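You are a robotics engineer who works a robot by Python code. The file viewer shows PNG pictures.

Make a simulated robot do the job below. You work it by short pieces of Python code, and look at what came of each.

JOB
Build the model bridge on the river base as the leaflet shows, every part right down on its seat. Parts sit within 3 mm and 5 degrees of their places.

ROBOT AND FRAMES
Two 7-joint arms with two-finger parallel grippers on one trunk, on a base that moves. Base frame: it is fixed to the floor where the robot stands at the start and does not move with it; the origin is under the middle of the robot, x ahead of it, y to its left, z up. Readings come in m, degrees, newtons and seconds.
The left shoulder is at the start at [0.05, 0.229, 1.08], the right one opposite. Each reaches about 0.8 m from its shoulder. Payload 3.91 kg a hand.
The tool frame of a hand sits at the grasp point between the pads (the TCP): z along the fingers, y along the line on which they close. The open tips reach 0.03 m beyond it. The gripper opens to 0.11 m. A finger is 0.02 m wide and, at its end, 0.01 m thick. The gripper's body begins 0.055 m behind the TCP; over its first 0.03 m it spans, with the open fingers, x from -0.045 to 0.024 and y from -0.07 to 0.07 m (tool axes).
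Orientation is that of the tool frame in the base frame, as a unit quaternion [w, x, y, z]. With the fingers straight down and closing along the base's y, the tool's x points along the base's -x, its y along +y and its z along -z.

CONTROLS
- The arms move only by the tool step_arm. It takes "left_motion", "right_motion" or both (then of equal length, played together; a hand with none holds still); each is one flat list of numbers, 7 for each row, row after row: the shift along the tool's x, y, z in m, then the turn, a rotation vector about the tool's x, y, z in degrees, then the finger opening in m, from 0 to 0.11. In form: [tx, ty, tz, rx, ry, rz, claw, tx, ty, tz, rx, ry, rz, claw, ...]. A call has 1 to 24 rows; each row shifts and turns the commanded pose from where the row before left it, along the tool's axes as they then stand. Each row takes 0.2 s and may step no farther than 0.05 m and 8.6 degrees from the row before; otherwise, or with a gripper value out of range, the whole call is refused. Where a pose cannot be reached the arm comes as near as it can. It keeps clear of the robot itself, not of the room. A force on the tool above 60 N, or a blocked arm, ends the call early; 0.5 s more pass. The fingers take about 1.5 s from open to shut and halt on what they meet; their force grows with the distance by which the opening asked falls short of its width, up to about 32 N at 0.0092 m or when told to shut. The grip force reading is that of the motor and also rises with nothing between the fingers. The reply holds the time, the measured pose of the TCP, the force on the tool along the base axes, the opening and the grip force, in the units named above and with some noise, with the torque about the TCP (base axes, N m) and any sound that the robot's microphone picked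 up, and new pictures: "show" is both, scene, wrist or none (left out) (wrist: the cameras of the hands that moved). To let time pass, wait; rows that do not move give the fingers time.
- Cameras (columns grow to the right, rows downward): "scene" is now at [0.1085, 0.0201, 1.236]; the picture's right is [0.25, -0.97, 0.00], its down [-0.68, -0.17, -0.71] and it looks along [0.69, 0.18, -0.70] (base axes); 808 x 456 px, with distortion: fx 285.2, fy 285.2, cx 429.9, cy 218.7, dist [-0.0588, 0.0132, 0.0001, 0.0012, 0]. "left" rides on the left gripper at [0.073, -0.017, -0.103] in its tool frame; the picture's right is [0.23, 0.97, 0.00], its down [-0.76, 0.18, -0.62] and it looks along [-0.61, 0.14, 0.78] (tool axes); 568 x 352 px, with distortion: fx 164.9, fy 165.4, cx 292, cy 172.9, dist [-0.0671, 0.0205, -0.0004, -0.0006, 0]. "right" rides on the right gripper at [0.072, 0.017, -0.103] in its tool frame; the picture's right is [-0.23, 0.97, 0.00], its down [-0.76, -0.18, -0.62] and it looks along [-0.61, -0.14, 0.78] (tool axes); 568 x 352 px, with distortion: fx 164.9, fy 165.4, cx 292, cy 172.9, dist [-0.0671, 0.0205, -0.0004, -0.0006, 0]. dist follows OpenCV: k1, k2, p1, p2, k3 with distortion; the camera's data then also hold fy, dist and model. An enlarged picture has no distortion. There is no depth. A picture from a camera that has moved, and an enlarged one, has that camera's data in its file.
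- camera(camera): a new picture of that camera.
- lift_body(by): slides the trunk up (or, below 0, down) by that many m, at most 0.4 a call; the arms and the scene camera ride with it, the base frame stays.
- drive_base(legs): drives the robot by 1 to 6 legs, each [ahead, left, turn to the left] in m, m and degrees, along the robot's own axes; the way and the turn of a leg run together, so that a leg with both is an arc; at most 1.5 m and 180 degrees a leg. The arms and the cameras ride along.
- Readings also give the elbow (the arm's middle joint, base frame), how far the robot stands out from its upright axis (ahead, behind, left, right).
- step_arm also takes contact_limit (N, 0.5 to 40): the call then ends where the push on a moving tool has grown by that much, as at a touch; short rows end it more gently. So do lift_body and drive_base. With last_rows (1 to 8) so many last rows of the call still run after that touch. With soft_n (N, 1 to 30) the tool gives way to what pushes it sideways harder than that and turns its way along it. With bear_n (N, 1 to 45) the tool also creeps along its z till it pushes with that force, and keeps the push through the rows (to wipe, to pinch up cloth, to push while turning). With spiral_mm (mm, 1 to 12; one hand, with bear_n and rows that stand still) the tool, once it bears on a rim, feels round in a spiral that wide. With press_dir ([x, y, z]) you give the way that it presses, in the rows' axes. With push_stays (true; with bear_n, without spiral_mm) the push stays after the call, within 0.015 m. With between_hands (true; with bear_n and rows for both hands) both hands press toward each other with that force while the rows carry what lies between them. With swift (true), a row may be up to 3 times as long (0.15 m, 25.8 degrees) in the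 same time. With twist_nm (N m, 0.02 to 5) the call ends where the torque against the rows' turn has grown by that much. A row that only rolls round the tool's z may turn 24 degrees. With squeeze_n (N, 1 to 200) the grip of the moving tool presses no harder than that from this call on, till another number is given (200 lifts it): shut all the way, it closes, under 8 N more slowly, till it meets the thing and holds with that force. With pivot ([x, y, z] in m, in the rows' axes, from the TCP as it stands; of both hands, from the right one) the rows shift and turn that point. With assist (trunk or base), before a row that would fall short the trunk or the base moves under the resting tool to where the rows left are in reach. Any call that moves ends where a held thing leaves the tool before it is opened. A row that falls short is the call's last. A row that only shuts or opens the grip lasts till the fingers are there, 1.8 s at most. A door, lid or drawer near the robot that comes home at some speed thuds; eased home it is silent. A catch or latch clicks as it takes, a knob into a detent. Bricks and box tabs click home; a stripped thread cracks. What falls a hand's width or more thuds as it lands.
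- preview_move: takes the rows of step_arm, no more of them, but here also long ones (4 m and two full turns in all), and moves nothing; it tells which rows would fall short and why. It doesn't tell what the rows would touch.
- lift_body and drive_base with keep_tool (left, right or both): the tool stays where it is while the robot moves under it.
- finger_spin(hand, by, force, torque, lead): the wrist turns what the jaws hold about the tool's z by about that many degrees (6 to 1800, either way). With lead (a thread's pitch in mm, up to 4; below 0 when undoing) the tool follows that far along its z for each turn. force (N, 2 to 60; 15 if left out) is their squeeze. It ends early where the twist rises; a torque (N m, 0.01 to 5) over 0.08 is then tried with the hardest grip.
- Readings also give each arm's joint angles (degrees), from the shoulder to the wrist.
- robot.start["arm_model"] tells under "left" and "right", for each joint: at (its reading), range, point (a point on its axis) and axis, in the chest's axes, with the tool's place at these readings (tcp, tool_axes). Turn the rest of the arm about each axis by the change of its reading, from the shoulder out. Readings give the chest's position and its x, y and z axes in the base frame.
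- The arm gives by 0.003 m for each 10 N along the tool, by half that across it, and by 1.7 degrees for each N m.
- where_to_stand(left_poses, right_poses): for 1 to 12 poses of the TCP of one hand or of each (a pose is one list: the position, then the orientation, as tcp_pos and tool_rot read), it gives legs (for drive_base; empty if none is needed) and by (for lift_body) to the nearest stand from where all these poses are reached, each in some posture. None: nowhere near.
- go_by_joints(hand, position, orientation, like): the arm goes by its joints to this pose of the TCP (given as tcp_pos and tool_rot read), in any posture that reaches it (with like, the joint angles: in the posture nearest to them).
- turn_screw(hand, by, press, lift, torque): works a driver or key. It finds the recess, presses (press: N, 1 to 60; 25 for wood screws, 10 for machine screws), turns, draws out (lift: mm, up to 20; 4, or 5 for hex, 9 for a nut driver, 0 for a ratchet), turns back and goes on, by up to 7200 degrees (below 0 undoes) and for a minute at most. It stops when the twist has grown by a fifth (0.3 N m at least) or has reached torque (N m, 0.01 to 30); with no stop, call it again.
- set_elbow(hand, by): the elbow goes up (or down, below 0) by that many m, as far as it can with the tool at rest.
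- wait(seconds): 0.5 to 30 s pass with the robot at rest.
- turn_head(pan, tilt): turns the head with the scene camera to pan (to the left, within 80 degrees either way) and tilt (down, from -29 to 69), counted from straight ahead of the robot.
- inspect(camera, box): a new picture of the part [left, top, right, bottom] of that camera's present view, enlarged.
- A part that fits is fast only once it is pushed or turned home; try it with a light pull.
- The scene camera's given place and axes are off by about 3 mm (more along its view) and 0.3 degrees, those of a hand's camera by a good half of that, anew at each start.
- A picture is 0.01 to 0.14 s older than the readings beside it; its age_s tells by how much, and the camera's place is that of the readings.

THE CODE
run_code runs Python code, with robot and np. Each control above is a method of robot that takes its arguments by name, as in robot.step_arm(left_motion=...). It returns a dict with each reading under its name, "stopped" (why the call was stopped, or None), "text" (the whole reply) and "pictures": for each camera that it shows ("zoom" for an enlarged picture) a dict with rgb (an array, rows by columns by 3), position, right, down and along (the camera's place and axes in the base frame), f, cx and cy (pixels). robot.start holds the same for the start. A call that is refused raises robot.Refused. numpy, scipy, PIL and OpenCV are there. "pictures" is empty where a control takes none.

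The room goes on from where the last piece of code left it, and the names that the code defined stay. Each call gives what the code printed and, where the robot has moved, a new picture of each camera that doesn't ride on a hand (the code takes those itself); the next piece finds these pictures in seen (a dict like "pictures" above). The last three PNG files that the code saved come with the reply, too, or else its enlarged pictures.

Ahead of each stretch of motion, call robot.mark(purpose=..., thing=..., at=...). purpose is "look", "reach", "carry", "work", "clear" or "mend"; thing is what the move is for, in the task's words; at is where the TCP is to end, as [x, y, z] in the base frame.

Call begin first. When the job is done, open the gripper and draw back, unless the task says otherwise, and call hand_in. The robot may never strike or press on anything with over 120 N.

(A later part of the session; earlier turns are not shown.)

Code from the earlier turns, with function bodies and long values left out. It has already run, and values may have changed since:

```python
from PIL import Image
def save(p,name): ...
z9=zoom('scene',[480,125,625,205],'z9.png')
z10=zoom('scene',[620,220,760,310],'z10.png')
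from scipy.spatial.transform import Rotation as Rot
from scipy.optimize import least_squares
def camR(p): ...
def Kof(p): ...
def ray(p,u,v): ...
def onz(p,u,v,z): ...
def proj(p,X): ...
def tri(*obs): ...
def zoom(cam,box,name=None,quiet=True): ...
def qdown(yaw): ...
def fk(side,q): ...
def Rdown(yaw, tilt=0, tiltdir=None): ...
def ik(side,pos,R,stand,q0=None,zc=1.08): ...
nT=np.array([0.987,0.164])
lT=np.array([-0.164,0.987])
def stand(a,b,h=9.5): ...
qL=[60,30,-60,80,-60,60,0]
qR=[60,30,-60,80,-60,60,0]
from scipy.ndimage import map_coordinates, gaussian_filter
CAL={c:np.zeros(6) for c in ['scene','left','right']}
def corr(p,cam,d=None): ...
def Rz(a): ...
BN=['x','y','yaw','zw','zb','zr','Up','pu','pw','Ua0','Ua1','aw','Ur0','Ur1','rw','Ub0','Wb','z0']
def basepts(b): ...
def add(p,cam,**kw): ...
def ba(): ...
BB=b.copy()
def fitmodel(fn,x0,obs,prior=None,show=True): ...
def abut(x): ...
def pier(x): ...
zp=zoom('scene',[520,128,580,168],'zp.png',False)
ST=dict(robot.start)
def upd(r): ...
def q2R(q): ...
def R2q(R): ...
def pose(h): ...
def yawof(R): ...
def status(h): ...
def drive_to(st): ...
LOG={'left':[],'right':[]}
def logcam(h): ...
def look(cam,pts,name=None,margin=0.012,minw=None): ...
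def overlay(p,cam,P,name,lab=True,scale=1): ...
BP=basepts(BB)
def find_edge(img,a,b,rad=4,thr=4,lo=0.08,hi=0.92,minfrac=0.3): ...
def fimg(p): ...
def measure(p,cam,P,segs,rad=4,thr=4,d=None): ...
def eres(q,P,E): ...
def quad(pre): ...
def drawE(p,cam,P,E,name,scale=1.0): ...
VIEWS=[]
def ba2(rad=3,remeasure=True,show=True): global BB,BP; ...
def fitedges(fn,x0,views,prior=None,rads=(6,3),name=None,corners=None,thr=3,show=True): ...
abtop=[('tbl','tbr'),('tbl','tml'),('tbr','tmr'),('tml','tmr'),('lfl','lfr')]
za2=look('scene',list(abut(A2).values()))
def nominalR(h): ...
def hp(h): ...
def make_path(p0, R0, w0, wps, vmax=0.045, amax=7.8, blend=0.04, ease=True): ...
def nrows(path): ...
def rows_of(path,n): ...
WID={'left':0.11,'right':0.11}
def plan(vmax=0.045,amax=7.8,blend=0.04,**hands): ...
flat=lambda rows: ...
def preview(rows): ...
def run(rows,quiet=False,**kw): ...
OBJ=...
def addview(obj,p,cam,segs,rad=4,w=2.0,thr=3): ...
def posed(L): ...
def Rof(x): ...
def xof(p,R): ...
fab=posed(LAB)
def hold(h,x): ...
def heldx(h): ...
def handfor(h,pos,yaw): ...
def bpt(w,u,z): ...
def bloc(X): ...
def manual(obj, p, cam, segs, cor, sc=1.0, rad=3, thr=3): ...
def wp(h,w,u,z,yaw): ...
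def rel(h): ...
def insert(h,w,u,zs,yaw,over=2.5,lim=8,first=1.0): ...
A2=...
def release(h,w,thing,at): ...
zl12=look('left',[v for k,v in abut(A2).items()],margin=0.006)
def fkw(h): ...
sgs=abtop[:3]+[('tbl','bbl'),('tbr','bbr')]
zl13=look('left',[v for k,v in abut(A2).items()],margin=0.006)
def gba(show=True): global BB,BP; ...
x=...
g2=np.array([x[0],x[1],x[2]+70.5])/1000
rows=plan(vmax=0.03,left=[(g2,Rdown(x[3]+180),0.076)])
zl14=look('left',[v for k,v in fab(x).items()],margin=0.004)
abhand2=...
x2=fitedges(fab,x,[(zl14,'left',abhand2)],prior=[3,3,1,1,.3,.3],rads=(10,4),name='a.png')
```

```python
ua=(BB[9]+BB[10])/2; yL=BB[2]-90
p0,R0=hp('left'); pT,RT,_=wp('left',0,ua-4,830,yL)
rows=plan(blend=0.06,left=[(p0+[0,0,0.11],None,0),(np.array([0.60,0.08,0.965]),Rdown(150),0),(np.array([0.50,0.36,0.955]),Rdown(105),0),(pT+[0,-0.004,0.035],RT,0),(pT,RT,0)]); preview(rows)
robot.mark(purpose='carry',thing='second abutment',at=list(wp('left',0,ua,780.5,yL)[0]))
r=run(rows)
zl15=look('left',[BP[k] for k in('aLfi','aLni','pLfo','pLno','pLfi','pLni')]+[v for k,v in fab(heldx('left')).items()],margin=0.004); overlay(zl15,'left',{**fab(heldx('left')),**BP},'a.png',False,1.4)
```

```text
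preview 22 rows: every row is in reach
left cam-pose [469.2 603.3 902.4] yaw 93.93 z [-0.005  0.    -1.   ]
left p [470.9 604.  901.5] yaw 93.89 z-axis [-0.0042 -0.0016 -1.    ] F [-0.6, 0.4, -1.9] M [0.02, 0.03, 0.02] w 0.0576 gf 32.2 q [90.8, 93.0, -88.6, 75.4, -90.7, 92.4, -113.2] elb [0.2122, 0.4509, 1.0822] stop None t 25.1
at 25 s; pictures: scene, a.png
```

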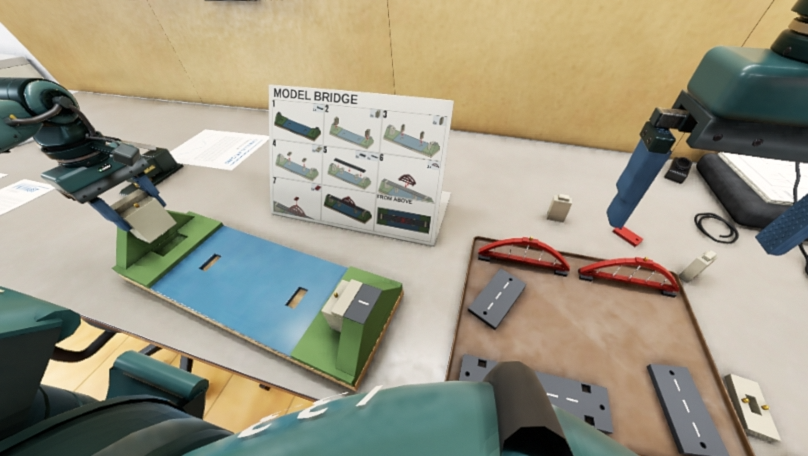

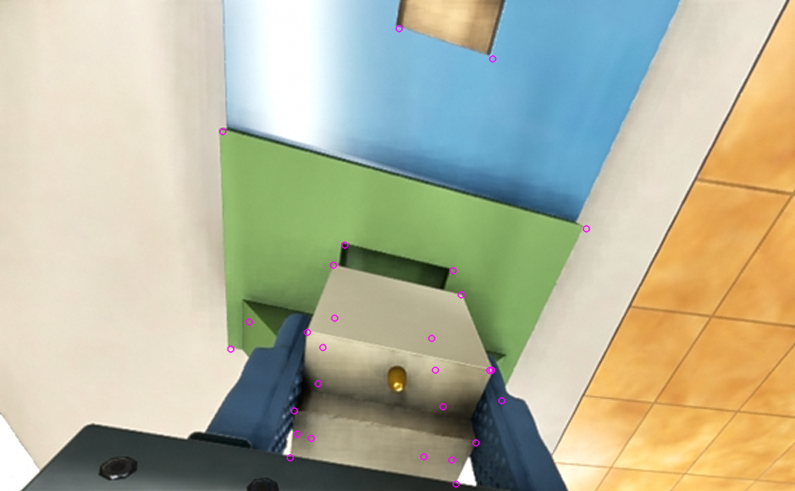

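```python
def mountR(h):
    s=1 if h=='left' else -1; a=np.radians(13.17)*s; t=np.radians(38.53)
    return np.array([[np.sin(a),np.cos(a),0],[-np.cos(t)*np.cos(a),np.cos(t)*np.sin(a),-np.sin(t)],[-np.sin(t)*np.cos(a),np.sin(t)*np.sin(a),np.cos(t)]]).T
print(np.degrees(Rot.from_matrix(mountR('left').T@nominalR('left')).as_rotvec()),np.degrees(Rot.from_matrix(mountR('right').T@nominalR('right')).as_rotvec()))
MOUNT={'left':np.array([0.0725,-0.017,-0.103]),'right':np.array([0.0725,0.017,-0.103])}
EST={}
def logcam(h):
    p=robot.camera(camera=h)['pictures'][h]; t,R=pose(h)
    Rc=camR(p)@mountR(h).T; pc=np.array(p['position'])-Rc@MOUNT[h]
    Rm=Rot.from_matrix([R,Rc]).mean().as_matrix(); EST[h]=(0.6*t+0.4*pc,Rm); LOG[h].append((R.T@(p['position']-t),R.T@camR(p)))
def hp(h): return EST[h]
def fixcam(p,h):
    t,R=EST[h]; p['position']=t+R@MOUNT[h]; p['right'],p['down'],p['along']=(R@mountR(h)).T; return p
def cam(c):
    p=robot.camera(camera=c)['pictures'][c]
    return p if c=='scene' else fixcam(p,c)
def look(c,pts,name=None,margin=0.012):
    p=cam(c); pts=np.atleast_2d(pts); H,W=p['rgb'].shape[:2]
    ex=np.concatenate([pts+d*margin for d in np.r_[np.eye(3),-np.eye(3)]])
    uv=proj(corr(p,c),ex); lo=np.clip(uv.min(0),0,[W-8,H-8]); hi=np.clip(uv.max(0),8,[W,H])
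    z=zoom(c,[lo[0],lo[1],hi[0],hi[1]],name)
    return z if c=='scene' else fixcam(z,c)
def localize(h,P,groups,rads=(8,3),name=None,margin=0.005,thr=3):
    # groups: list of edge lists, one enlarged picture for each; shifts the hand's estimate so that the known points P fit the pictures
    pics=[look(h,[P[k] for s in g for k in s[:2]],margin=margin) for g in groups]; t0,R0=EST[h]; x=np.zeros(6)
    def setp(x):
        EST[h]=(t0+x[:3]/1000,Rot.from_rotvec(x[3:],degrees=True).as_matrix()@R0)
        for p in pics: fixcam(p,h)
    for rad in rads:
        setp(x); Es=[measure(p,h,P,g,rad*(p['f']/1000 if rad>4 else 1),thr) for p,g in zip(pics,groups)]
        def f(x):
            setp(x); return np.array([2*t*min(1,1500/p['f']) for p,E in zip(pics,Es) for t in eres(corr(p,h),P,E)]+list(x/[1.2,1.2,0.8,.08,.08,.15]))
        x=least_squares(f,x,loss='soft_l1').x
    setp(x); print('localize',x.round(2),[(len(E),len(g),float(np.sqrt(np.mean(np.square(eres(corr(p,h),P,E) or [0]))).round(2))) for p,E,g in zip(pics,Es,groups)])
    if name: Image.fromarray(np.hstack([drawE(p,h,P,E,None) for p,E in zip(pics,Es)][:2])).save(name)
    return x
def refit(h,fn,segs,name=None,rads=(6,3),prior=[2,2,1.5,.7,.4,.4],margin=0.004,thr=3):
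    x=heldx(h); P=fn(x); p=look(h,[P[k] for s in segs for k in s[:2]],margin=margin)
    x=fitedges(fn,x,[(p,h,segs)],prior=prior,rads=rads,name=name,thr=thr); hold(h,x); return x
def run(rows,quiet=False,**kw):
    n=len(next(iter(rows.values()))); k=int(np.ceil(n/24)); sz=int(np.ceil(n/k))
    for i in range(0,n,sz):
        r=upd(robot.step_arm(**{h+'_motion':flat(rs[i:i+sz]) for h,rs in rows.items()},**kw))
        for h,rs in rows.items(): WID[h]=rs[min(i+sz,n)-1][6]
        if r['stopped']: print('STOPPED',r['stopped']); break
    for h in ('left','right'): logcam(h)
    if not quiet:
        for h in rows: status(h)
    return r
for h in('left','right'): logcam(h)
refit('left',fab,abhand2,name='a.png')
gL=[[('aLni','aLfi'),('aLfi','aLfo',.03,.17),('aLni','aLno',.03,.17),('bLni','bLfi')],quad('pL')]
localize('left',BP,gL,name='b.png'); rel('left')
```

```text
[-0.0189 -0.0238  0.013 ] [ 0.0237  0.0858 -0.1107]
[470.08 604.41 831.58 -86.04  -0.29   0.04] [(7, 7, 0.29)]
in hand [-0.91 -0.2  70.29] [  -0.02    0.06 -179.94]
localize [ 0.65  0.21  0.97 -0.01 -0.01  0.04] [(3, 4, 0.19), (1, 4, 0.06)]
held at (w,u,z) [  3.4  223.25 832.55] yaw-base -90.16 tilt [-0.28  0.03]
at 25 s; pictures: a.png, b.png
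```

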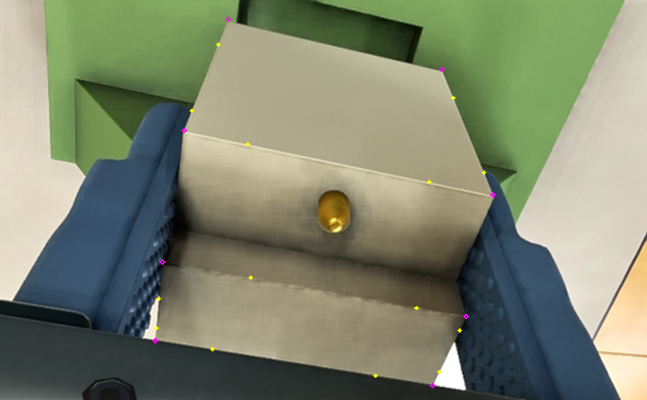

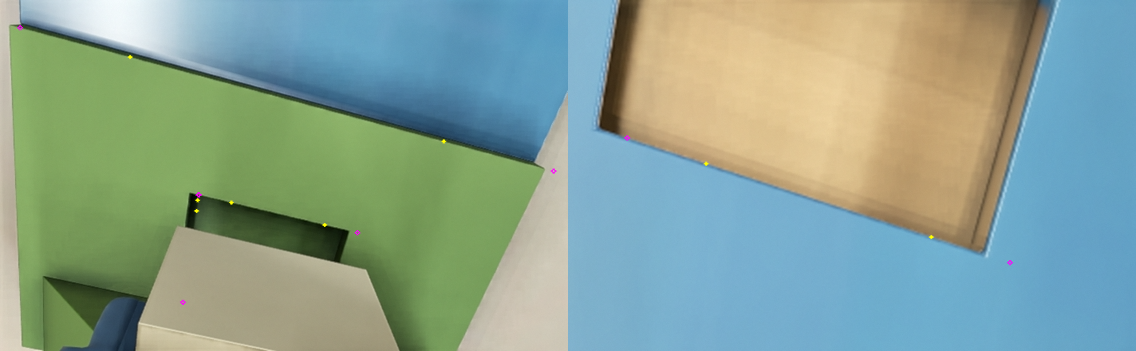

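```python
def escore(p,c,P,segs):
    q=corr(p,c); img=fimg(p); H,W=img.shape[:2]
    if '_g' not in p:
        sm=gaussian_filter(img,(1.2,1.2,0)); p['_g']=np.gradient(sm,axis=1),np.gradient(sm,axis=0)
    gx,gy=p['_g']; tot=0
    for s in segs:
        a,b=proj(q,[P[s[0]],P[s[1]]]); lo,hi=(s[2],s[3]) if len(s)>2 else (.08,.92)
        xy=a+(b-a)*np.linspace(lo,hi,24)[:,None]; d=(b-a)/np.linalg.norm(b-a)
        ok=(xy[:,0]>1)&(xy[:,0]<W-2)&(xy[:,1]>1)&(xy[:,1]<H-2)
        if ok.sum()<3: continue
        i=np.round(xy[ok]).astype(int); g=np.linalg.norm(gx[i[:,1],i[:,0]]*-d[1]+gy[i[:,1],i[:,0]]*d[0],axis=1)
        tot+=np.sqrt(np.minimum(g,25)).sum()/24
    return tot
def localize(h,P,groups,rads=(4,2.5),name=None,margin=0.006,thr=3,span=4.0):
    pics=[look(h,[P[k] for s in g for k in s[:2]],margin=margin) for g in groups]; t0,R0=EST[h]; x=np.zeros(6)
    def setp(x):
        EST[h]=(t0+x[:3]/1000,Rot.from_rotvec(x[3:],degrees=True).as_matrix()@R0)
        for p in pics: fixcam(p,h)
    best=(-1,None); gr=np.arange(-span,span+.01,0.4)
    for dx in gr:
        for dy in gr:
            x=np.array([dx,dy,0,0,0,0.]); setp(x); s=sum(escore(p,h,P,g) for p,g in zip(pics,groups))
            if s>best[0]: best=(s,x)
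    x=best[1]
    for rad in rads:
        setp(x); Es=[measure(p,h,P,g,rad*max(1,p['f']/1000),thr) for p,g in zip(pics,groups)]
        def f(x):
            setp(x); return np.array([2*t*min(1,1500/p['f']) for p,E in zip(pics,Es) for t in eres(corr(p,h),P,E)]+list(x/[2,2,0.8,.08,.08,.15]))
        x=least_squares(f,x,loss='soft_l1').x
    setp(x); print('localize',x.round(2),[(len(E),len(g),float(np.sqrt(np.mean(np.square(eres(corr(p,h),P,E) or [0]))).round(2))) for p,E,g in zip(pics,Es,groups)])
    if name: Image.fromarray(np.hstack([drawE(p,h,P,E,None) for p,E in zip(pics,Es)][:2])).save(name)
    return x
logcam('left')
gL=[[('aLni','aLfi'),('aLfi','aLfo',.03,.17),('aLni','aLno',.03,.17),('bLni','bLfi'),('bLni','bLno',.05,.7),('bLfi','bLfo',.05,.7)],quad('pL')]
localize('left',BP,gL,name='b.png'); rel('left'); print(hp('left')[0],pose('left')[0])
```

```text
localize [-2.52 -0.13  0.53  0.02  0.02  0.22] [(6, 6, 0.37), (3, 4, 0.46)]
held at (w,u,z) [  0.18 223.19 832.11] yaw-base -89.98 tilt [-0.3   0.06]
[0.4677 0.6034 0.9024] [0.4709 0.604  0.9015]
at 25 s; pictures: b.png
```

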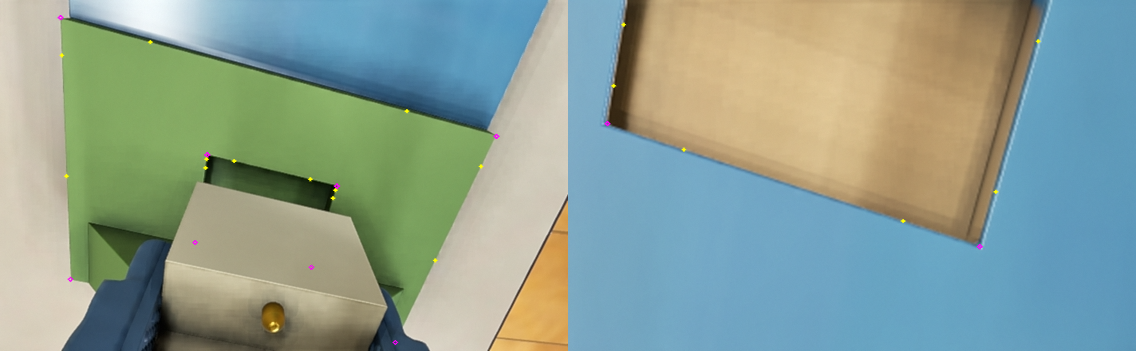

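```python
run(plan(vmax=0.02,blend=0.005,left=[wp('left',0,ua-0.3,795,yL)]))
gL2=[[('bLni','bLfi'),('bLni','bLno',.05,.5),('bLfi','bLfo',.05,.5),('aLni','aLfi')]]
localize('left',BP,gL2,name='b.png'); rel('left'); print(hp('left')[0],pose('left')[0])
z=look('left',[BP['aLni'],BP['aLfi']],margin=0.008); overlay(z,'left',{**BP,**fab(heldx('left'))},'a.png',False)
```

```text
left p [471.  605.5 864.3] yaw 94.05 z-axis [ 0.0057  0.0002 -1.    ] F [0.7, 0.2, -2.4] M [-0.01, 0.01, 0.02] w 0.0576 gf 32.1 q [86.8, 92.9, -91.8, 75.1, -88.6, 85.1, -113.4] elb [0.2121, 0.4499, 1.0791] stop None t 26.3
localize [-2.93 -0.66  1.54 -0.01  0.01 -0.01] [(4, 4, 0.07)]
held at (w,u,z) [  1.02 224.13 795.66] yaw-base -90.15 tilt [0.22 0.02]
[0.4679 0.6044 0.8659] [0.471  0.6055 0.8643]
at 26 s; pictures: scene, b.png, a.png
```

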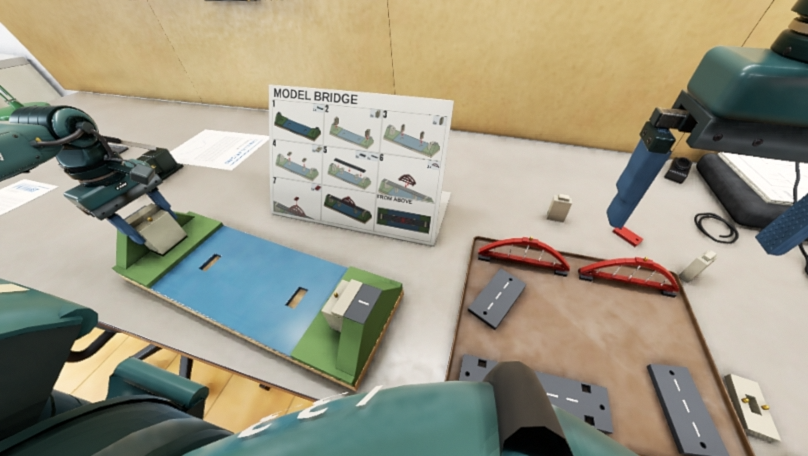

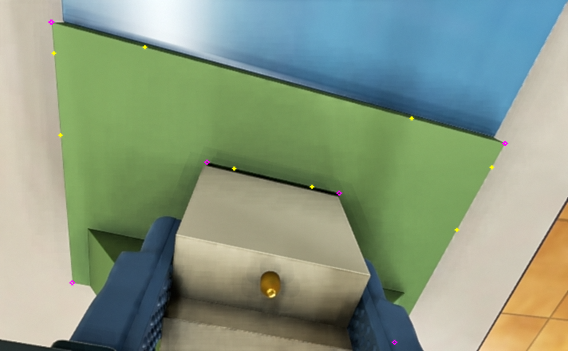

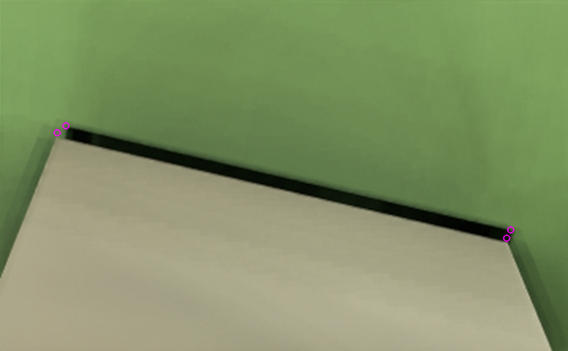

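```python
r=insert('left',0,ua,780.6,yL,over=1.5)
print(r['left_force'])
zs5=look('scene',[BP[k] for k in('rLfi','rLfo','rLni','rLno','aLfi','aLni')],margin=0.015); overlay(zs5,'scene',fab(xof(bpt(0,ua,780.5),Rz(yL))),'b.png',False)
```

```text
left p [469.3 605.3 850. ] yaw 94.05 z-axis [ 0.0043 -0.0013 -1.    ] F [0.2, -0.4, 0.1] M [-0.02, 0.02, -0.02] w 0.0576 gf 31.8 q [85.1, 92.7, -93.1, 74.7, -87.6, 82.2, -113.7] elb [0.211, 0.4497, 1.08] stop None t 27.6
held at (w,u,z) [  1.69 225.07 779.28] yaw-base -90.13 tilt [ 0.12 -0.01]
[0.2, -0.4, 0.1]
at 28 s; pictures: scene, b.png
```

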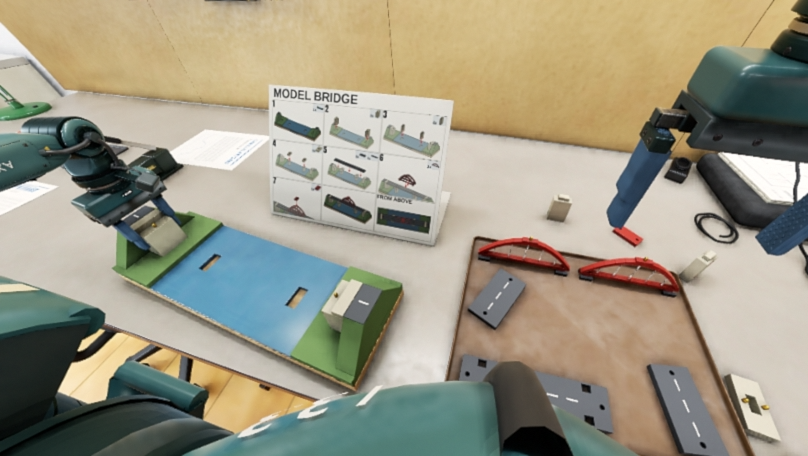

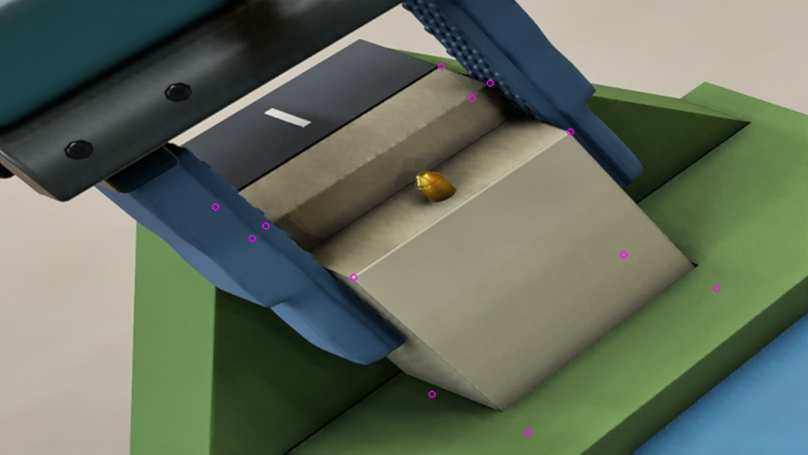

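```python
S2=cam('scene')
zp1=zoom('scene',[535,185,590,228],'a.png'); zp2=zoom('scene',[670,243,730,288],'b.png'); zp3=zoom('scene',[700,360,808,456],'c.png')
```

```text
at 28 s; pictures: a.png, b.png, c.png
```

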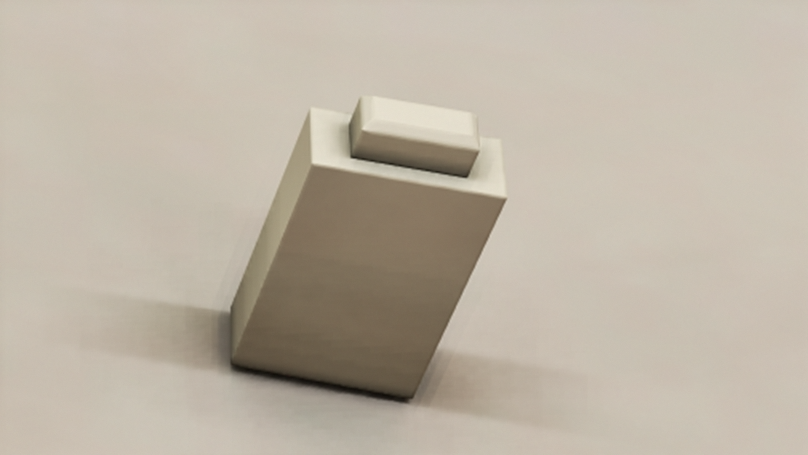

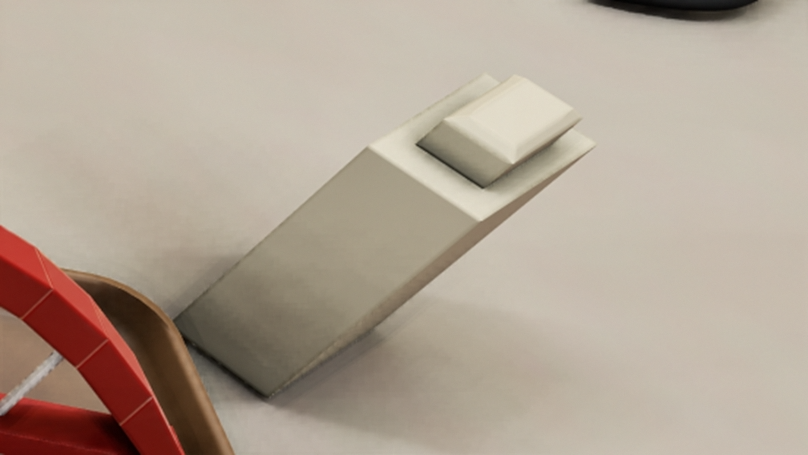

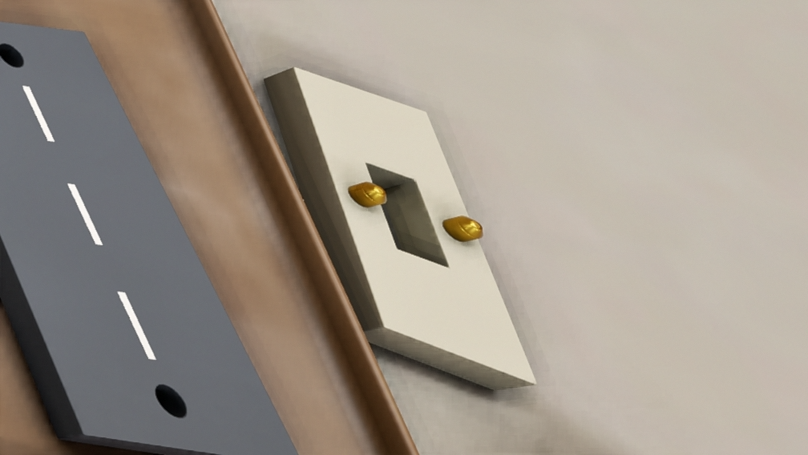

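```python
ZT=0.7504
def pier(x):
    cx,cy,yaw,D,W,H,d,w,Ht=x; P={}
    for t,T in((1,'l'),(-1,'r')):
        for s,S in((1,'f'),(-1,'n')):
            P['b'+S+T]=(s*D/2,t*W/2,1.5);P['t'+S+T]=(s*D/2,t*W/2,H);P['u'+S+T]=(s*d/2,t*w/2,Ht);P['v'+S+T]=(s*d/2,t*w/2,H)
    return {k:(Rz(yaw)@np.array(v)+[cx,cy,ZT*1000])/1000 for k,v in P.items()}
P1=fitmodel(pier,[928,-130,7,20,40,62,12,24,70],[(zp1,'scene',dict(tfl=(311,107),tnl=(312,165),tnr=(506,199),tfr=(500,139),bnl=(231,362),bnr=(415,396),bfl=(231,305),vnl=(350,157),vnr=(468,177),unl=(352,138),unr=(479,152))),(zp,'scene',dict(tfl=(316,133),tnl=(326,171),tnr=(481,181),tfr=(465,141),bnl=(265,368),bnr=(415,375),bfl=(254,331)))],prior=[30,30,30,3,3,10,5,5,10])
P2=fitmodel(pier,[820,-440,70,20,40,62,12,24,70],[(zp2,'scene',dict(tfl=(369,147),tnl=(480,221),tnr=(596,146),tfr=(485,73),bfl=(175,321),bnl=(271,396),bnr=(380,324),vfl=(416,144),vnl=(482,187),unl=(511,166),ufl=(446,119),unr=(582,119)))],prior=[30,30,30,3,3,10,5,5,10])
def cap(x):  # local x along the pins' line, y along the long side
    cx,cy,yaw,D,W,H,d,w=x; P={}
    for t,T in((1,'l'),(-1,'r')):
        for s,S in((1,'f'),(-1,'n')):
            P['b'+S+T]=(s*D/2,t*W/2,0);P['t'+S+T]=(s*D/2,t*W/2,H);P['h'+S+T]=(s*d/2,t*w/2,H)
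    return {k:(Rz(yaw)@np.array(v)+[cx,cy,ZT*1000])/1000 for k,v in P.items()}
C1=fitmodel(cap,[615,-446,105,40,78,14,14,26],[(zp3,'scene',dict(tfr=(295,68),tnr=(427,111),tnl=(536,383),tfl=(384,327),bfr=(264,78),bnl=(494,390),hfr=(366,163),hnr=(415,179),hnl=(448,267),hfl=(398,249))),(z10,'scene',dict(tfr=(352,75),tnr=(437,86),tnl=(520,218),tfl=(425,204),bfr=(332,96),bnl=(498,236)))])
C2=fitmodel(cap,np.r_[530,-480,60,C1[3:]],[(z10,'scene',dict(tfr=(570,248),tnr=(682,297),tnl=(662,425),tfl=(545,366),bfl=(520,382),bnl=(638,441),bfr=(547,265),hfr=(598,302),hnr=(638,320),hnl=(631,359),hfl=(589,341)))],prior=[50,50,50,.5,.5,.5,.5,.5])
def ab(p): return (round(p[0]*nT[0]+p[1]*nT[1]-0.40,3),round(p[0]*lT[0]+p[1]*lT[1],3))
print([ab(x[:2]/1000) for x in(P1,P2,C1,C2)])
for st in [stand(-0.165,-0.40),stand(-0.165,-0.42,0),stand(-0.165,-0.36,-10),stand(-0.165,-0.30,-25)]:
    print(np.round(st,3))
    for tilt in(0,15,25):
        print('  L',tilt,*ik('left',[P1[0]/1000,P1[1]/1000,0.803],Rdown(P1[2]+180,tilt),st,qL))
    print('  R',*ik('right',[P2[0]/1000,P2[1]/1000,0.803],Rdown(P2[2]-180),st,qR))
    print('  Lcap',*ik('left',[C1[0]/1000,C1[1]/1000,0.785],Rdown(C1[2]),st,qL))
    print('  Rcap',*ik('right',[C2[0]/1000,C2[1]/1000,0.785],Rdown(C2[2]-180),st,qR))
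print(Rdown(180,20)[:,2])
```

```text
[ 927.5 -128.7    8.7   20.1   39.8   61.8    9.8   25.    67.8] rms 1.33
[ 867.7 -408.5   50.9   19.6   38.9   61.8   11.6   23.2   69.9] rms 1.17
[ 630.  -449.    92.2   35.5   75.3   13.5   12.4   24.7] rms 0.95
[ 540.1 -479.7   61.5   35.6   75.4   12.8   12.5   24.5] rms 0.75
[(np.float64(0.494), np.float64(-0.279)), (np.float64(0.389), np.float64(-0.545)), (np.float64(0.148), np.float64(-0.547)), (np.float64(0.054), np.float64(-0.562))]
[ 0.298 -0.356  9.5  ]
  L 0 [ 82.  -6. -90.   7. -92.  81.  13.] 11.2 [ 0.62 -0.13  1.04]
  L 15 [  81.   12.  -92.   46. -102.   69.   36.] 0.0 [ 0.6  -0.03  1.03]
  L 25 [  80.   18.  -91.   59. -115.   63.   47.] 0.0 [0.59 0.   1.02]
  R [ 80.  26. -89.  72. -98.  84.   5.] 0.0 [ 0.68 -0.64  1.03]
  Lcap [  80.  -11. -100.   87. -100.   81.    3.] 0.0 [ 0.61 -0.15  1.02]
  Rcap [  56.   50.  -87.  142. -119.   94.   39.] 23.3 [ 0.6  -0.77  0.96]
[ 0.301 -0.376  0.   ]
  L 0 [ 81.  23. -89.  42. -94.  82.  28.] 0.0 [ 0.64 -0.05  1.03]
  L 15 [  78.   33.  -87.   65. -108.   72.   43.] 0.0 [0.62 0.   1.03]
  L 25 [  75.   37.  -85.   75. -120.   67.   52.] 0.0 [0.6  0.03 1.01]
  R [ 82.   6. -93.  55. -95.  82.  -2.] 0.0 [ 0.66 -0.62  1.03]
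  Lcap [  79.    3.  -99.  100. -103.   83.   11.] 0.0 [ 0.65 -0.15  1.02]
  Rcap [  67.   37.  -95.  139. -117.   92.   41.] 0.0 [ 0.59 -0.78  0.98]
[  0.291  -0.317 -10.   ]
  L 0 [ 79.  35. -86.  57. -96.  83.  41.] 0.0 [0.67 0.01 1.03]
  L 15 [  76.   42.  -84.   75. -111.   75.   53.] 0.0 [0.65 0.05 1.02]
  L 25 [  72.   46.  -82.   84. -124.   71.   61.] 0.0 [0.63 0.07 1.01]
  R [ 82.  -6. -93.  37. -93.  82. -18.] 0.0 [ 0.61 -0.55  1.04]
  Lcap [  79.    3.  -98.   95. -102.   83.   15.] 0.0 [ 0.68 -0.16  1.02]
  Rcap [  66.   41.  -91.  135. -115.   91.   22.] 0.0 [ 0.49 -0.78  0.98]
[  0.281  -0.258 -25.   ]
  L 0 [ 73.  54. -79.  73. -99.  84.  52.] 0.0 [0.7  0.06 1.03]
  L 15 [  69.   59.  -77.   87. -114.   77.   63.] 0.0 [0.68 0.09 1.02]
  L 25 [  65.   61.  -76.   95. -126.   74.   71.] 0.0 [0.67 0.1  1.01]
  R [ 81. -21. -90.  21. -96.  80. -34.] 35.3 [ 0.54 -0.49  1.03]
  Lcap [  78.   11.  -96.   95. -102.   83.   22.] 0.0 [ 0.71 -0.16  1.01]
  Rcap [  71.   35.  -91.  123. -110.   88.    2.] 0.0 [ 0.39 -0.74  0.99]
[ 0.342  -0.     -0.9397]
at 28 s; pictures: none, as the robot has not moved
```

```python
a=cam('left'); b=cam('right'); save(a,'a.png'); save(b,'b.png')
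print(robot.where_to_stand(left_poses=[[P1[0]/1000,P1[1]/1000,0.803]+qdown(P1[2]+180)],right_poses=[[P2[0]/1000,P2[1]/1000,0.803]+qdown(P2[2]-180)])['text'])
print(robot.where_to_stand(left_poses=[[C1[0]/1000,C1[1]/1000,0.785]+qdown(C1[2])],right_poses=[[C2[0]/1000,C2[1]/1000,0.785]+qdown(C2[2]-180)])['text'])
print(ST['stands out'],ST['robot x, y, heading'])
```

```text
legs: [[0.0, -0.225, 0.0], [0.0, 0.0, -15.0]]
by: -0.1
legs: [[0.0, -0.225, 0.0], [0.0, 0.0, -15.0]]
by: 0.0
[0.39, 0.295, 0.698, 0.485] [0.2476, -0.0897, 9.4]
at 28 s; pictures: scene, a.png, b.png
```

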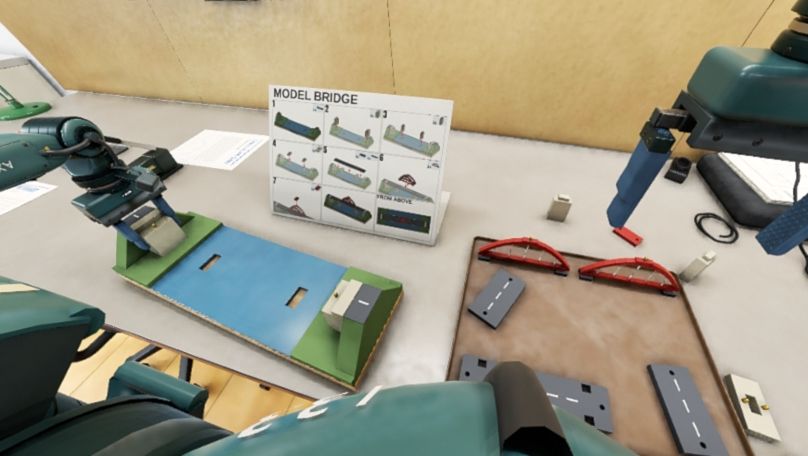

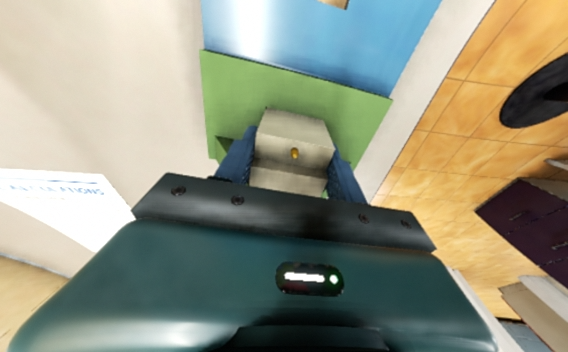

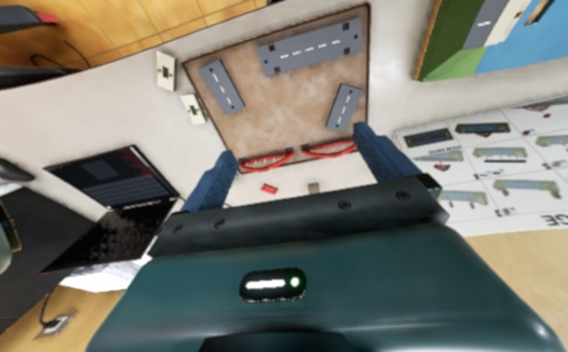

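```python
zt1=fixcam(zoom('right',[190,0,375,140]),'right'); zt2=fixcam(zoom('right',[145,40,260,135]),'right'); zt3=fixcam(zoom('right',[230,130,365,205]),'right')
zt4=zoom('scene',[465,220,695,335]); zt5=zoom('scene',[600,215,660,255])
PS=(0.285,-0.315,-6.0)
def inrobot(p,yaw):
    x,y,h=ST['robot x, y, heading']; return Rz(h)@np.array(p)+[x,y,0],Rdown(h+yaw)
def drive_to(st):
    x,y,h=ST['robot x, y, heading']; dh=st[2]-h
    d=Rz(-(h+dh/2))[:2,:2]@np.array([st[0]-x,st[1]-y]); a=np.radians(dh)/2
    if abs(a)>1e-6: d=d*a/np.sin(a)
    r=upd(robot.drive_base(legs=[[float(d[0]),float(d[1]),float(dh)]])); print('drive',r['stopped'],r['robot x, y, heading'],'aim',np.round(st,3))
    for h in('left','right'): logcam(h)
    return r
p0,R0=hp('left')
release('left',0.074,'second abutment',p0+[0,0,0.08])
pa,Ra=inrobot([0.36,0.30,0.96],135); pb,Rb=inrobot([0.42,-0.12,1.0],-75)
rows=plan(blend=0.05,left=[(p0+[0,0,0.10],None,None),(pa,Ra,0.062)],right=[(pb,Rb,0.062)]); preview(rows)
robot.mark(purpose='reach',thing='piers',at=[P1[0]/1000,P1[1]/1000,0.8055])
r=run(rows)
zs6=look('scene',[BP[k] for k in('rLfi','rLfo','rLni','rLno','aLfi','aLni')],margin=0.015); overlay(zs6,'scene',fab(xof(bpt(0,ua,780.5),Rz(yL))),'b.png',False)
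r=drive_to(PS)
```

```text
preview 11 rows: every row is in reach
left p [555.8 266.1 958. ] yaw 144.36 z-axis [-0.0025 -0.0013 -1.    ] F [-0.4, 0.4, -0.5] M [-0.02, 0.0, 0.03] w 0.062 gf 0.1 q [90.0, 72.7, -77.6, 123.3, -83.0, 100.5, 6.1] elb [0.3205, 0.4473, 1.0914] stop None t 31.0
right p [ 680.7 -138.4 1000. ] yaw -65.76 z-axis [ 0.0006 -0.0028 -1.    ] F [-0.3, 0.4, 0.6] M [0.02, -0.01, 0.0] w 0.0621 gf 0.0 q [106.9, 35.7, -91.5, 106.3, -74.5, 94.3, -33.7] elb [0.6126, -0.4296, 1.1633] stop None t 31.0
drive None [0.2894, -0.3159, -5.4] aim [ 0.285 -0.315 -6.   ]
at 34 s; pictures: scene, b.png
```

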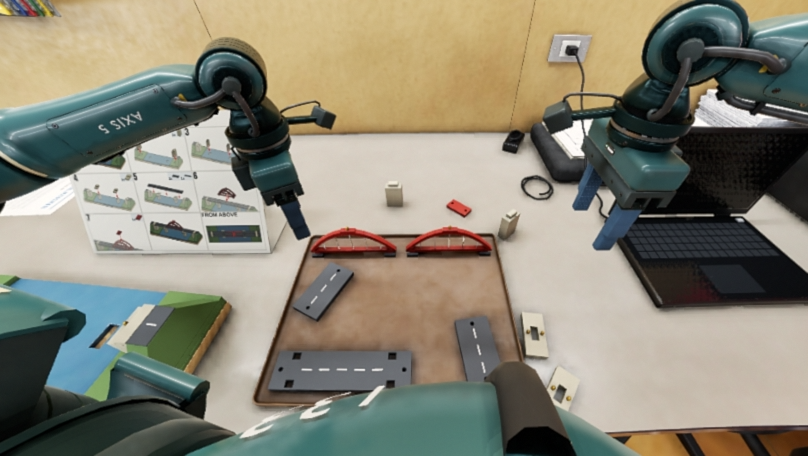

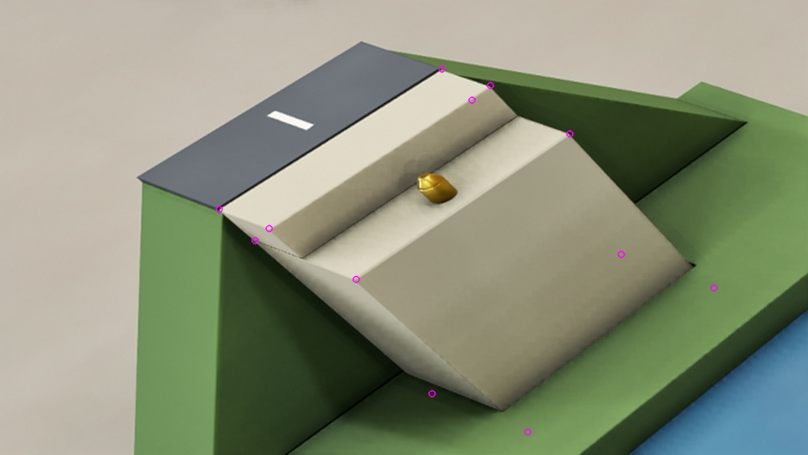

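```python
LP={k:v*1000-[0,0,ZT*1000] for k,v in pier([0,0,0,20,40,62,12,24,68]).items()}
fp=posed(LP)
ptop=[('tfl','tnl'),('tnl','tnr'),('tnr','tfr')]
def coarse(fn,x,views,span=4,yspan=4,step=0.5):
    best=(-1,x)
    for dy in np.arange(-yspan,yspan+.01,2):
        for a in np.arange(-span,span+.01,step):
            for b in np.arange(-span,span+.01,step):
                xx=np.array(x,float); xx[0]+=a; xx[1]+=b; xx[3]+=dy; P=fn(xx); s=sum(escore(p,c,P,g) for p,c,g in views)
                if s>best[0]: best=(s,xx)
    return best[1]
XP=[]
for i,(P_,sg) in enumerate([(P1,ptop+[('tnl','bnl'),('tnr','bnr')]),(P2,[('tfl','tnl'),('tnl','tnr'),('tfl','tfr'),('tfl','bfl'),('tnl','bnl')])]):
    x=np.r_[P_[:2],ZT*1000,P_[2],0,0]; z=look('scene',list(fp(x).values()),margin=0.008); vs=[(z,'scene',sg)]
    x=coarse(fp,x,vs,4,2,1); XP.append(fitedges(fp,x,vs,prior=[5,5,.3,5,.1,.1],rads=(7,4),name='ab'[i]+'.png'))
gp=[np.r_[x[:2],805.5]/1000 for x in XP]
rows=plan(blend=0.04,left=[(gp[0]+[-0.015,0,0.10],Rdown(XP[0][3]+180),None),(gp[0]+[0,0,0.06],None,None)],right=[(gp[1]+[-0.015,0,0.11],Rdown(XP[1][3]-180),None),(gp[1]+[0,0,0.06],None,None)]); preview(rows)
```

```text
[ 926.79 -129.39  750.31    7.94   -0.02   -0.02] [(5, 5, 0.26)]
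[ 867.   -408.82  750.38   51.24   -0.01   -0.  ] [(5, 5, 0.21)]
preview 10 rows: every row is in reach
at 34 s; pictures: scene, a.png, b.png
```

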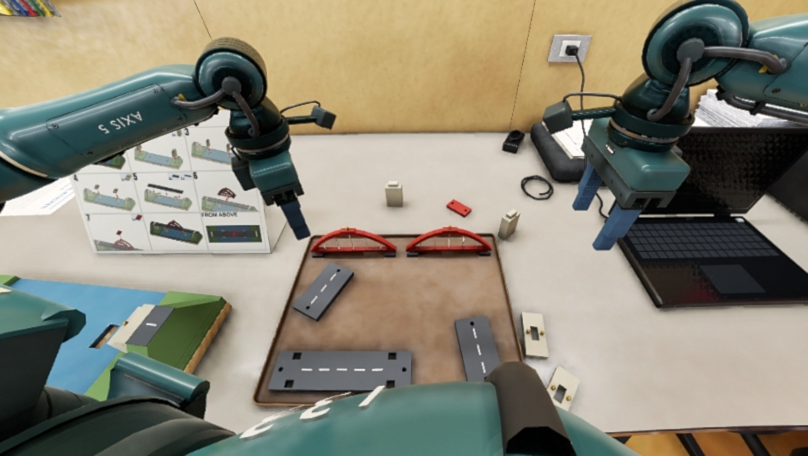

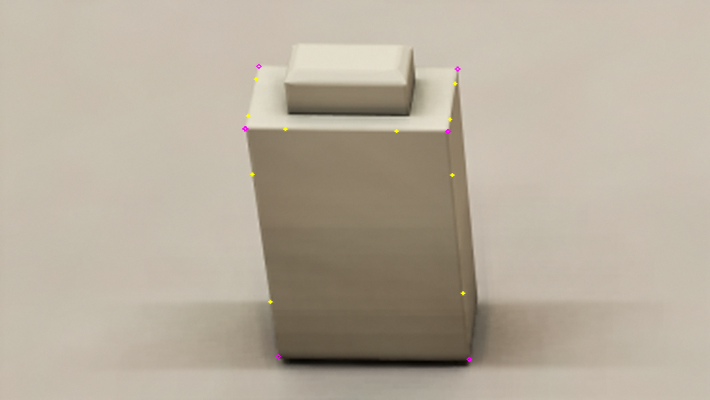

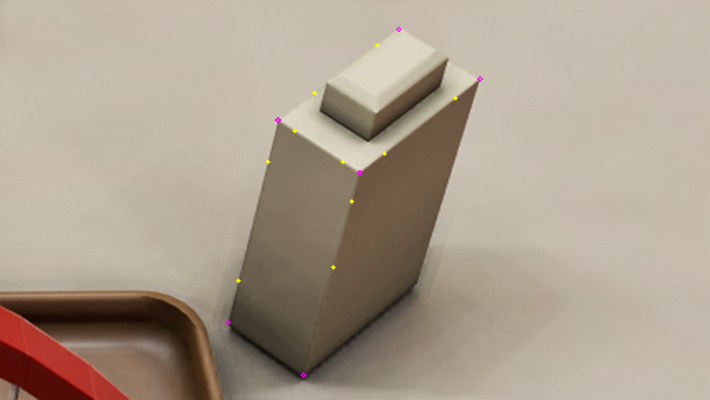

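```python
r=run(rows)
def sidebyside(ims,name):
    H=max(i.shape[0] for i in ims); Image.fromarray(np.hstack([np.pad(i,((0,H-i.shape[0]),(0,0),(0,0))) for i in ims])).save(name)
pseg=[('tfl','tfr'),('tfl','tnl'),('tfr','tnr'),('tfl','bfl'),('tfr','bfr')]
XH=[]
for i,h in enumerate(('left','right')):
    z=look(h,list(fp(XP[i]).values()),margin=0.008); vs=[(z,h,pseg)]
    x=coarse(fp,XP[i],vs,4,0,0.5); XH.append(fitedges(fp,x,vs,prior=[5,5,1.2,3,.15,.15],rads=(6,4),name='ab'[i]+'.png'))
```

```text
left p [ 926.2 -131.2  864.9] yaw -171.98 z-axis [ 0.  0. -1.] F [-0.3, 1.3, -0.2] M [0.03, 0.01, 0.02] w 0.062 gf 0.1 q [84.3, 26.6, -82.6, 51.0, -97.0, 90.6, 37.7] elb [0.6553, 0.0006, 1.0534] stop None t 36.2
right p [ 866.  -407.7  864.7] yaw -128.82 z-axis [-0.0018 -0.0009 -1.    ] F [0.9, 0.4, -0.1] M [-0.04, 0.02, -0.02] w 0.0621 gf 0.0 q [91.5, 4.4, -99.7, 50.0, -82.7, 83.7, -11.6] elb [0.6272, -0.5808, 1.0842] stop None t 36.2
[ 930.35 -127.41  749.47    7.98   -0.09   -0.17] [(5, 5, 0.36)]
[ 869.03 -405.84  749.7    51.13   -0.15   -0.04] [(5, 5, 0.61)]
at 36 s; pictures: scene, a.png, b.png
```

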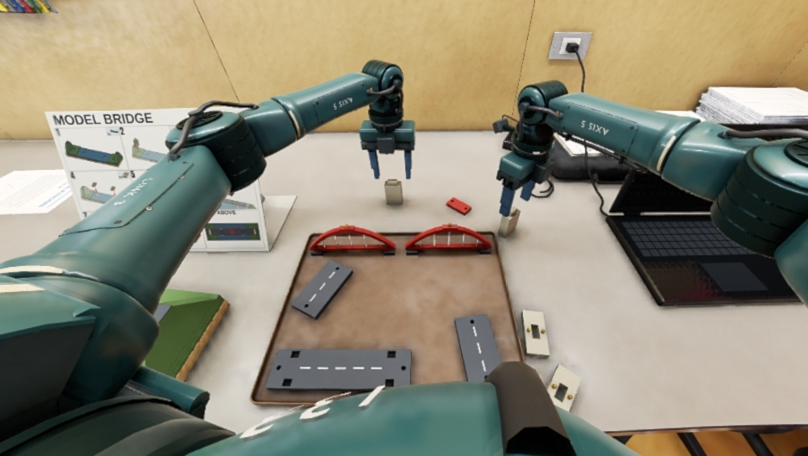

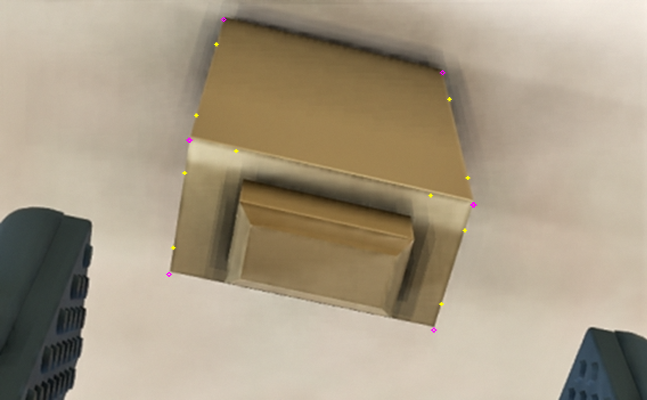

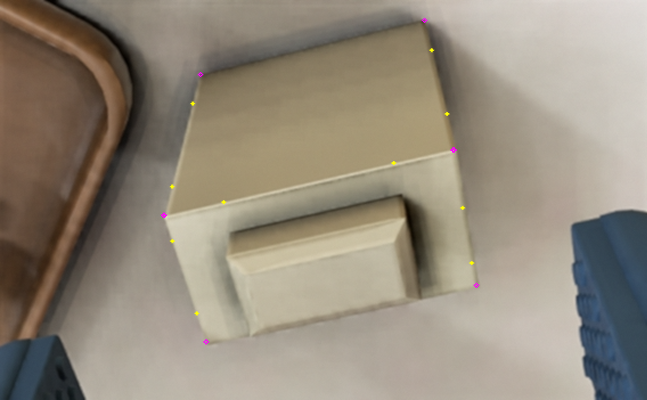

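```python
gp=[np.r_[x[:2],x[2]+55]/1000 for x in XH]
rows=plan(vmax=0.03,blend=0.01,left=[(gp[0]+[0,0,0.03],Rdown(XH[0][3]+180),0.058),(gp[0],None,0.058)],right=[(gp[1]+[0,0,0.03],Rdown(XH[1][3]-180),0.058),(gp[1],None,0.058)])
for h in rows: rows[h].append([0,0,0,0,0,0,0.0])
r=run(rows)
for i,h in enumerate(('left','right')):
    z=look(h,list(fp(XH[i]).values()),margin=0.005); vs=[(z,h,pseg)]
    x=coarse(fp,XH[i],vs,3,0,0.4); x=fitedges(fp,x,vs,prior=[5,5,1.2,2,.3,.3],rads=(8,5),name='ab'[i]+'.png'); hold(h,x)
```

```text
left p [ 929.9 -127.2  806.6] yaw -171.98 z-axis [ 0.002   0.0001 -1.    ] F [-0.6, 1.1, -0.1] M [-0.01, 0.01, 0.02] w 0.0392 gf 31.6 q [79.1, 24.6, -83.7, 45.9, -98.4, 84.4, 34.8] elb [0.6549, -0.0076, 1.0292] stop None t 38.3
right p [ 868.7 -406.5  803.8] yaw -128.82 z-axis [ 0.  0. -1.] F [0.2, 0.3, -0.9] M [0.02, 0.03, 0.0] w 0.0392 gf 32.0 q [85.6, 1.9, -101.6, 44.9, -84.9, 78.6, -13.7] elb [0.625, -0.5692, 1.0531] stop None t 38.3
[ 930.66 -127.06  750.05    8.21   -0.5    -0.44] [(5, 5, 1.35)]
in hand [ 0.25 -0.   56.44] [  -0.54   -0.33 -179.76]
[ 870.37 -406.89  752.23   51.67   -0.27    0.43] [(5, 5, 1.06)]
in hand [ 0.68  0.33 52.52] [  -0.22    0.43 -179.45]
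at 38 s; pictures: scene, a.png, b.png
```

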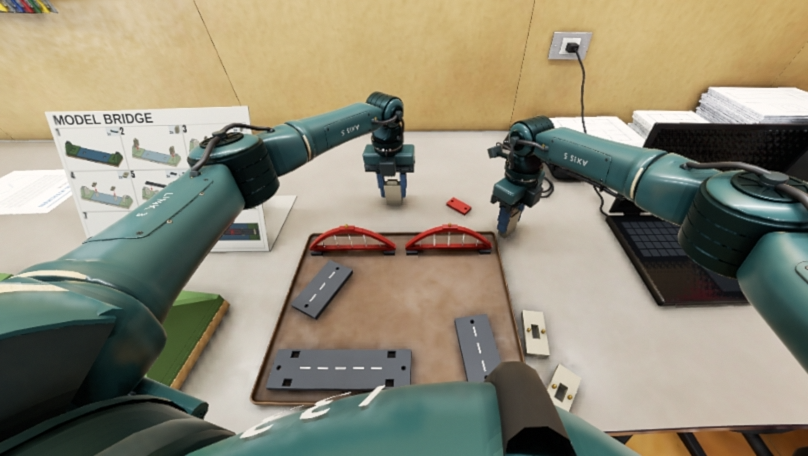

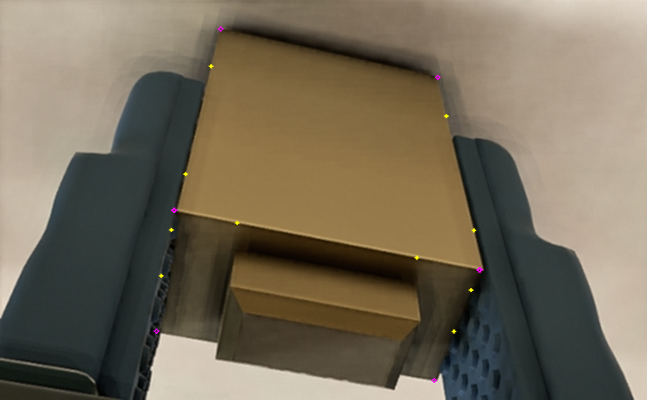

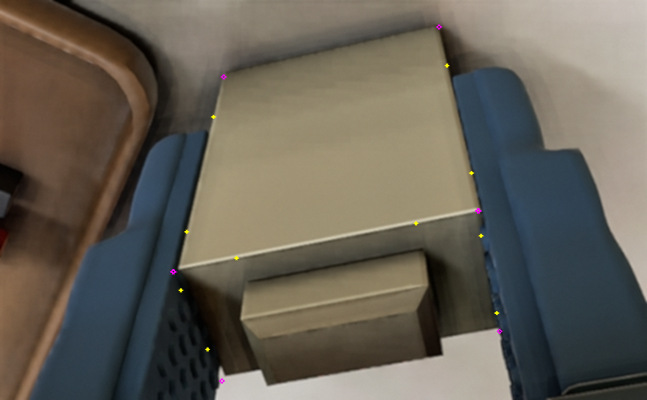

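```python
BS=(0.16,0.15,10.0)
def carrypose(p,R,st=None):
    # the pose that becomes (p,R) after the drive to st
    st=st or BS; x,y,h=ST['robot x, y, heading']; Q=Rz(h-st[2])
    return Q@(np.array(p)-[st[0],st[1],0])+[x,y,0],Q@R
Up=BB[6]
pa,Ra=carrypose(*wp('left',0,Up,890,BB[2]-90)[:2]); pb,Rb=carrypose(*wp('right',0,-Up-130,895,BB[2]+90)[:2])
print(yawof(Ra),yawof(Rb))
pL,_=hp('left'); pR,_=hp('right')
rows=plan(blend=0.06,left=[(pL+[-0.005,0,0.125],None,0),(pa,Ra,0)],right=[(pR+[-0.005,0,0.125],None,0),(pb,Rb,0)]); preview(rows)
robot.mark(purpose='carry',thing='piers',at=list(wp('left',0,Up,772,BB[2]-90)[0]))
r=run(rows)
r=drive_to(BS)
save(cam('left'),'a.png'); save(cam('right'),'b.png')
```

```text
78.425071193078 -101.88967126603286
preview 18 rows: every row is in reach
left p [683.9 -71.3 946.1] yaw 78.23 z-axis [ 0.009   0.0048 -0.9999] F [-0.2, -0.1, -0.7] M [-0.02, 0.0, 0.0] w 0.0392 gf 31.5 q [86.4, 68.6, -75.8, 122.7, -85.7, 99.8, -41.8] elb [0.5162, 0.1732, 1.0796] stop None t 42.4
right p [ 616.6 -417.2  948.1] yaw -101.70 z-axis [ 0.0009  0.0084 -1.    ] F [0.4, 0.3, 0.7] M [-0.02, -0.01, 0.01] w 0.0394 gf 32.1 q [104.0, 30.7, -93.8, 121.8, -77.9, 86.1, 6.3] elb [0.569, -0.7152, 1.1515] stop None t 42.4
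drive None [0.1571, 0.163, 10.1] aim [ 0.16  0.15 10.  ]
at 47 s; pictures: scene, a.png, b.png
```

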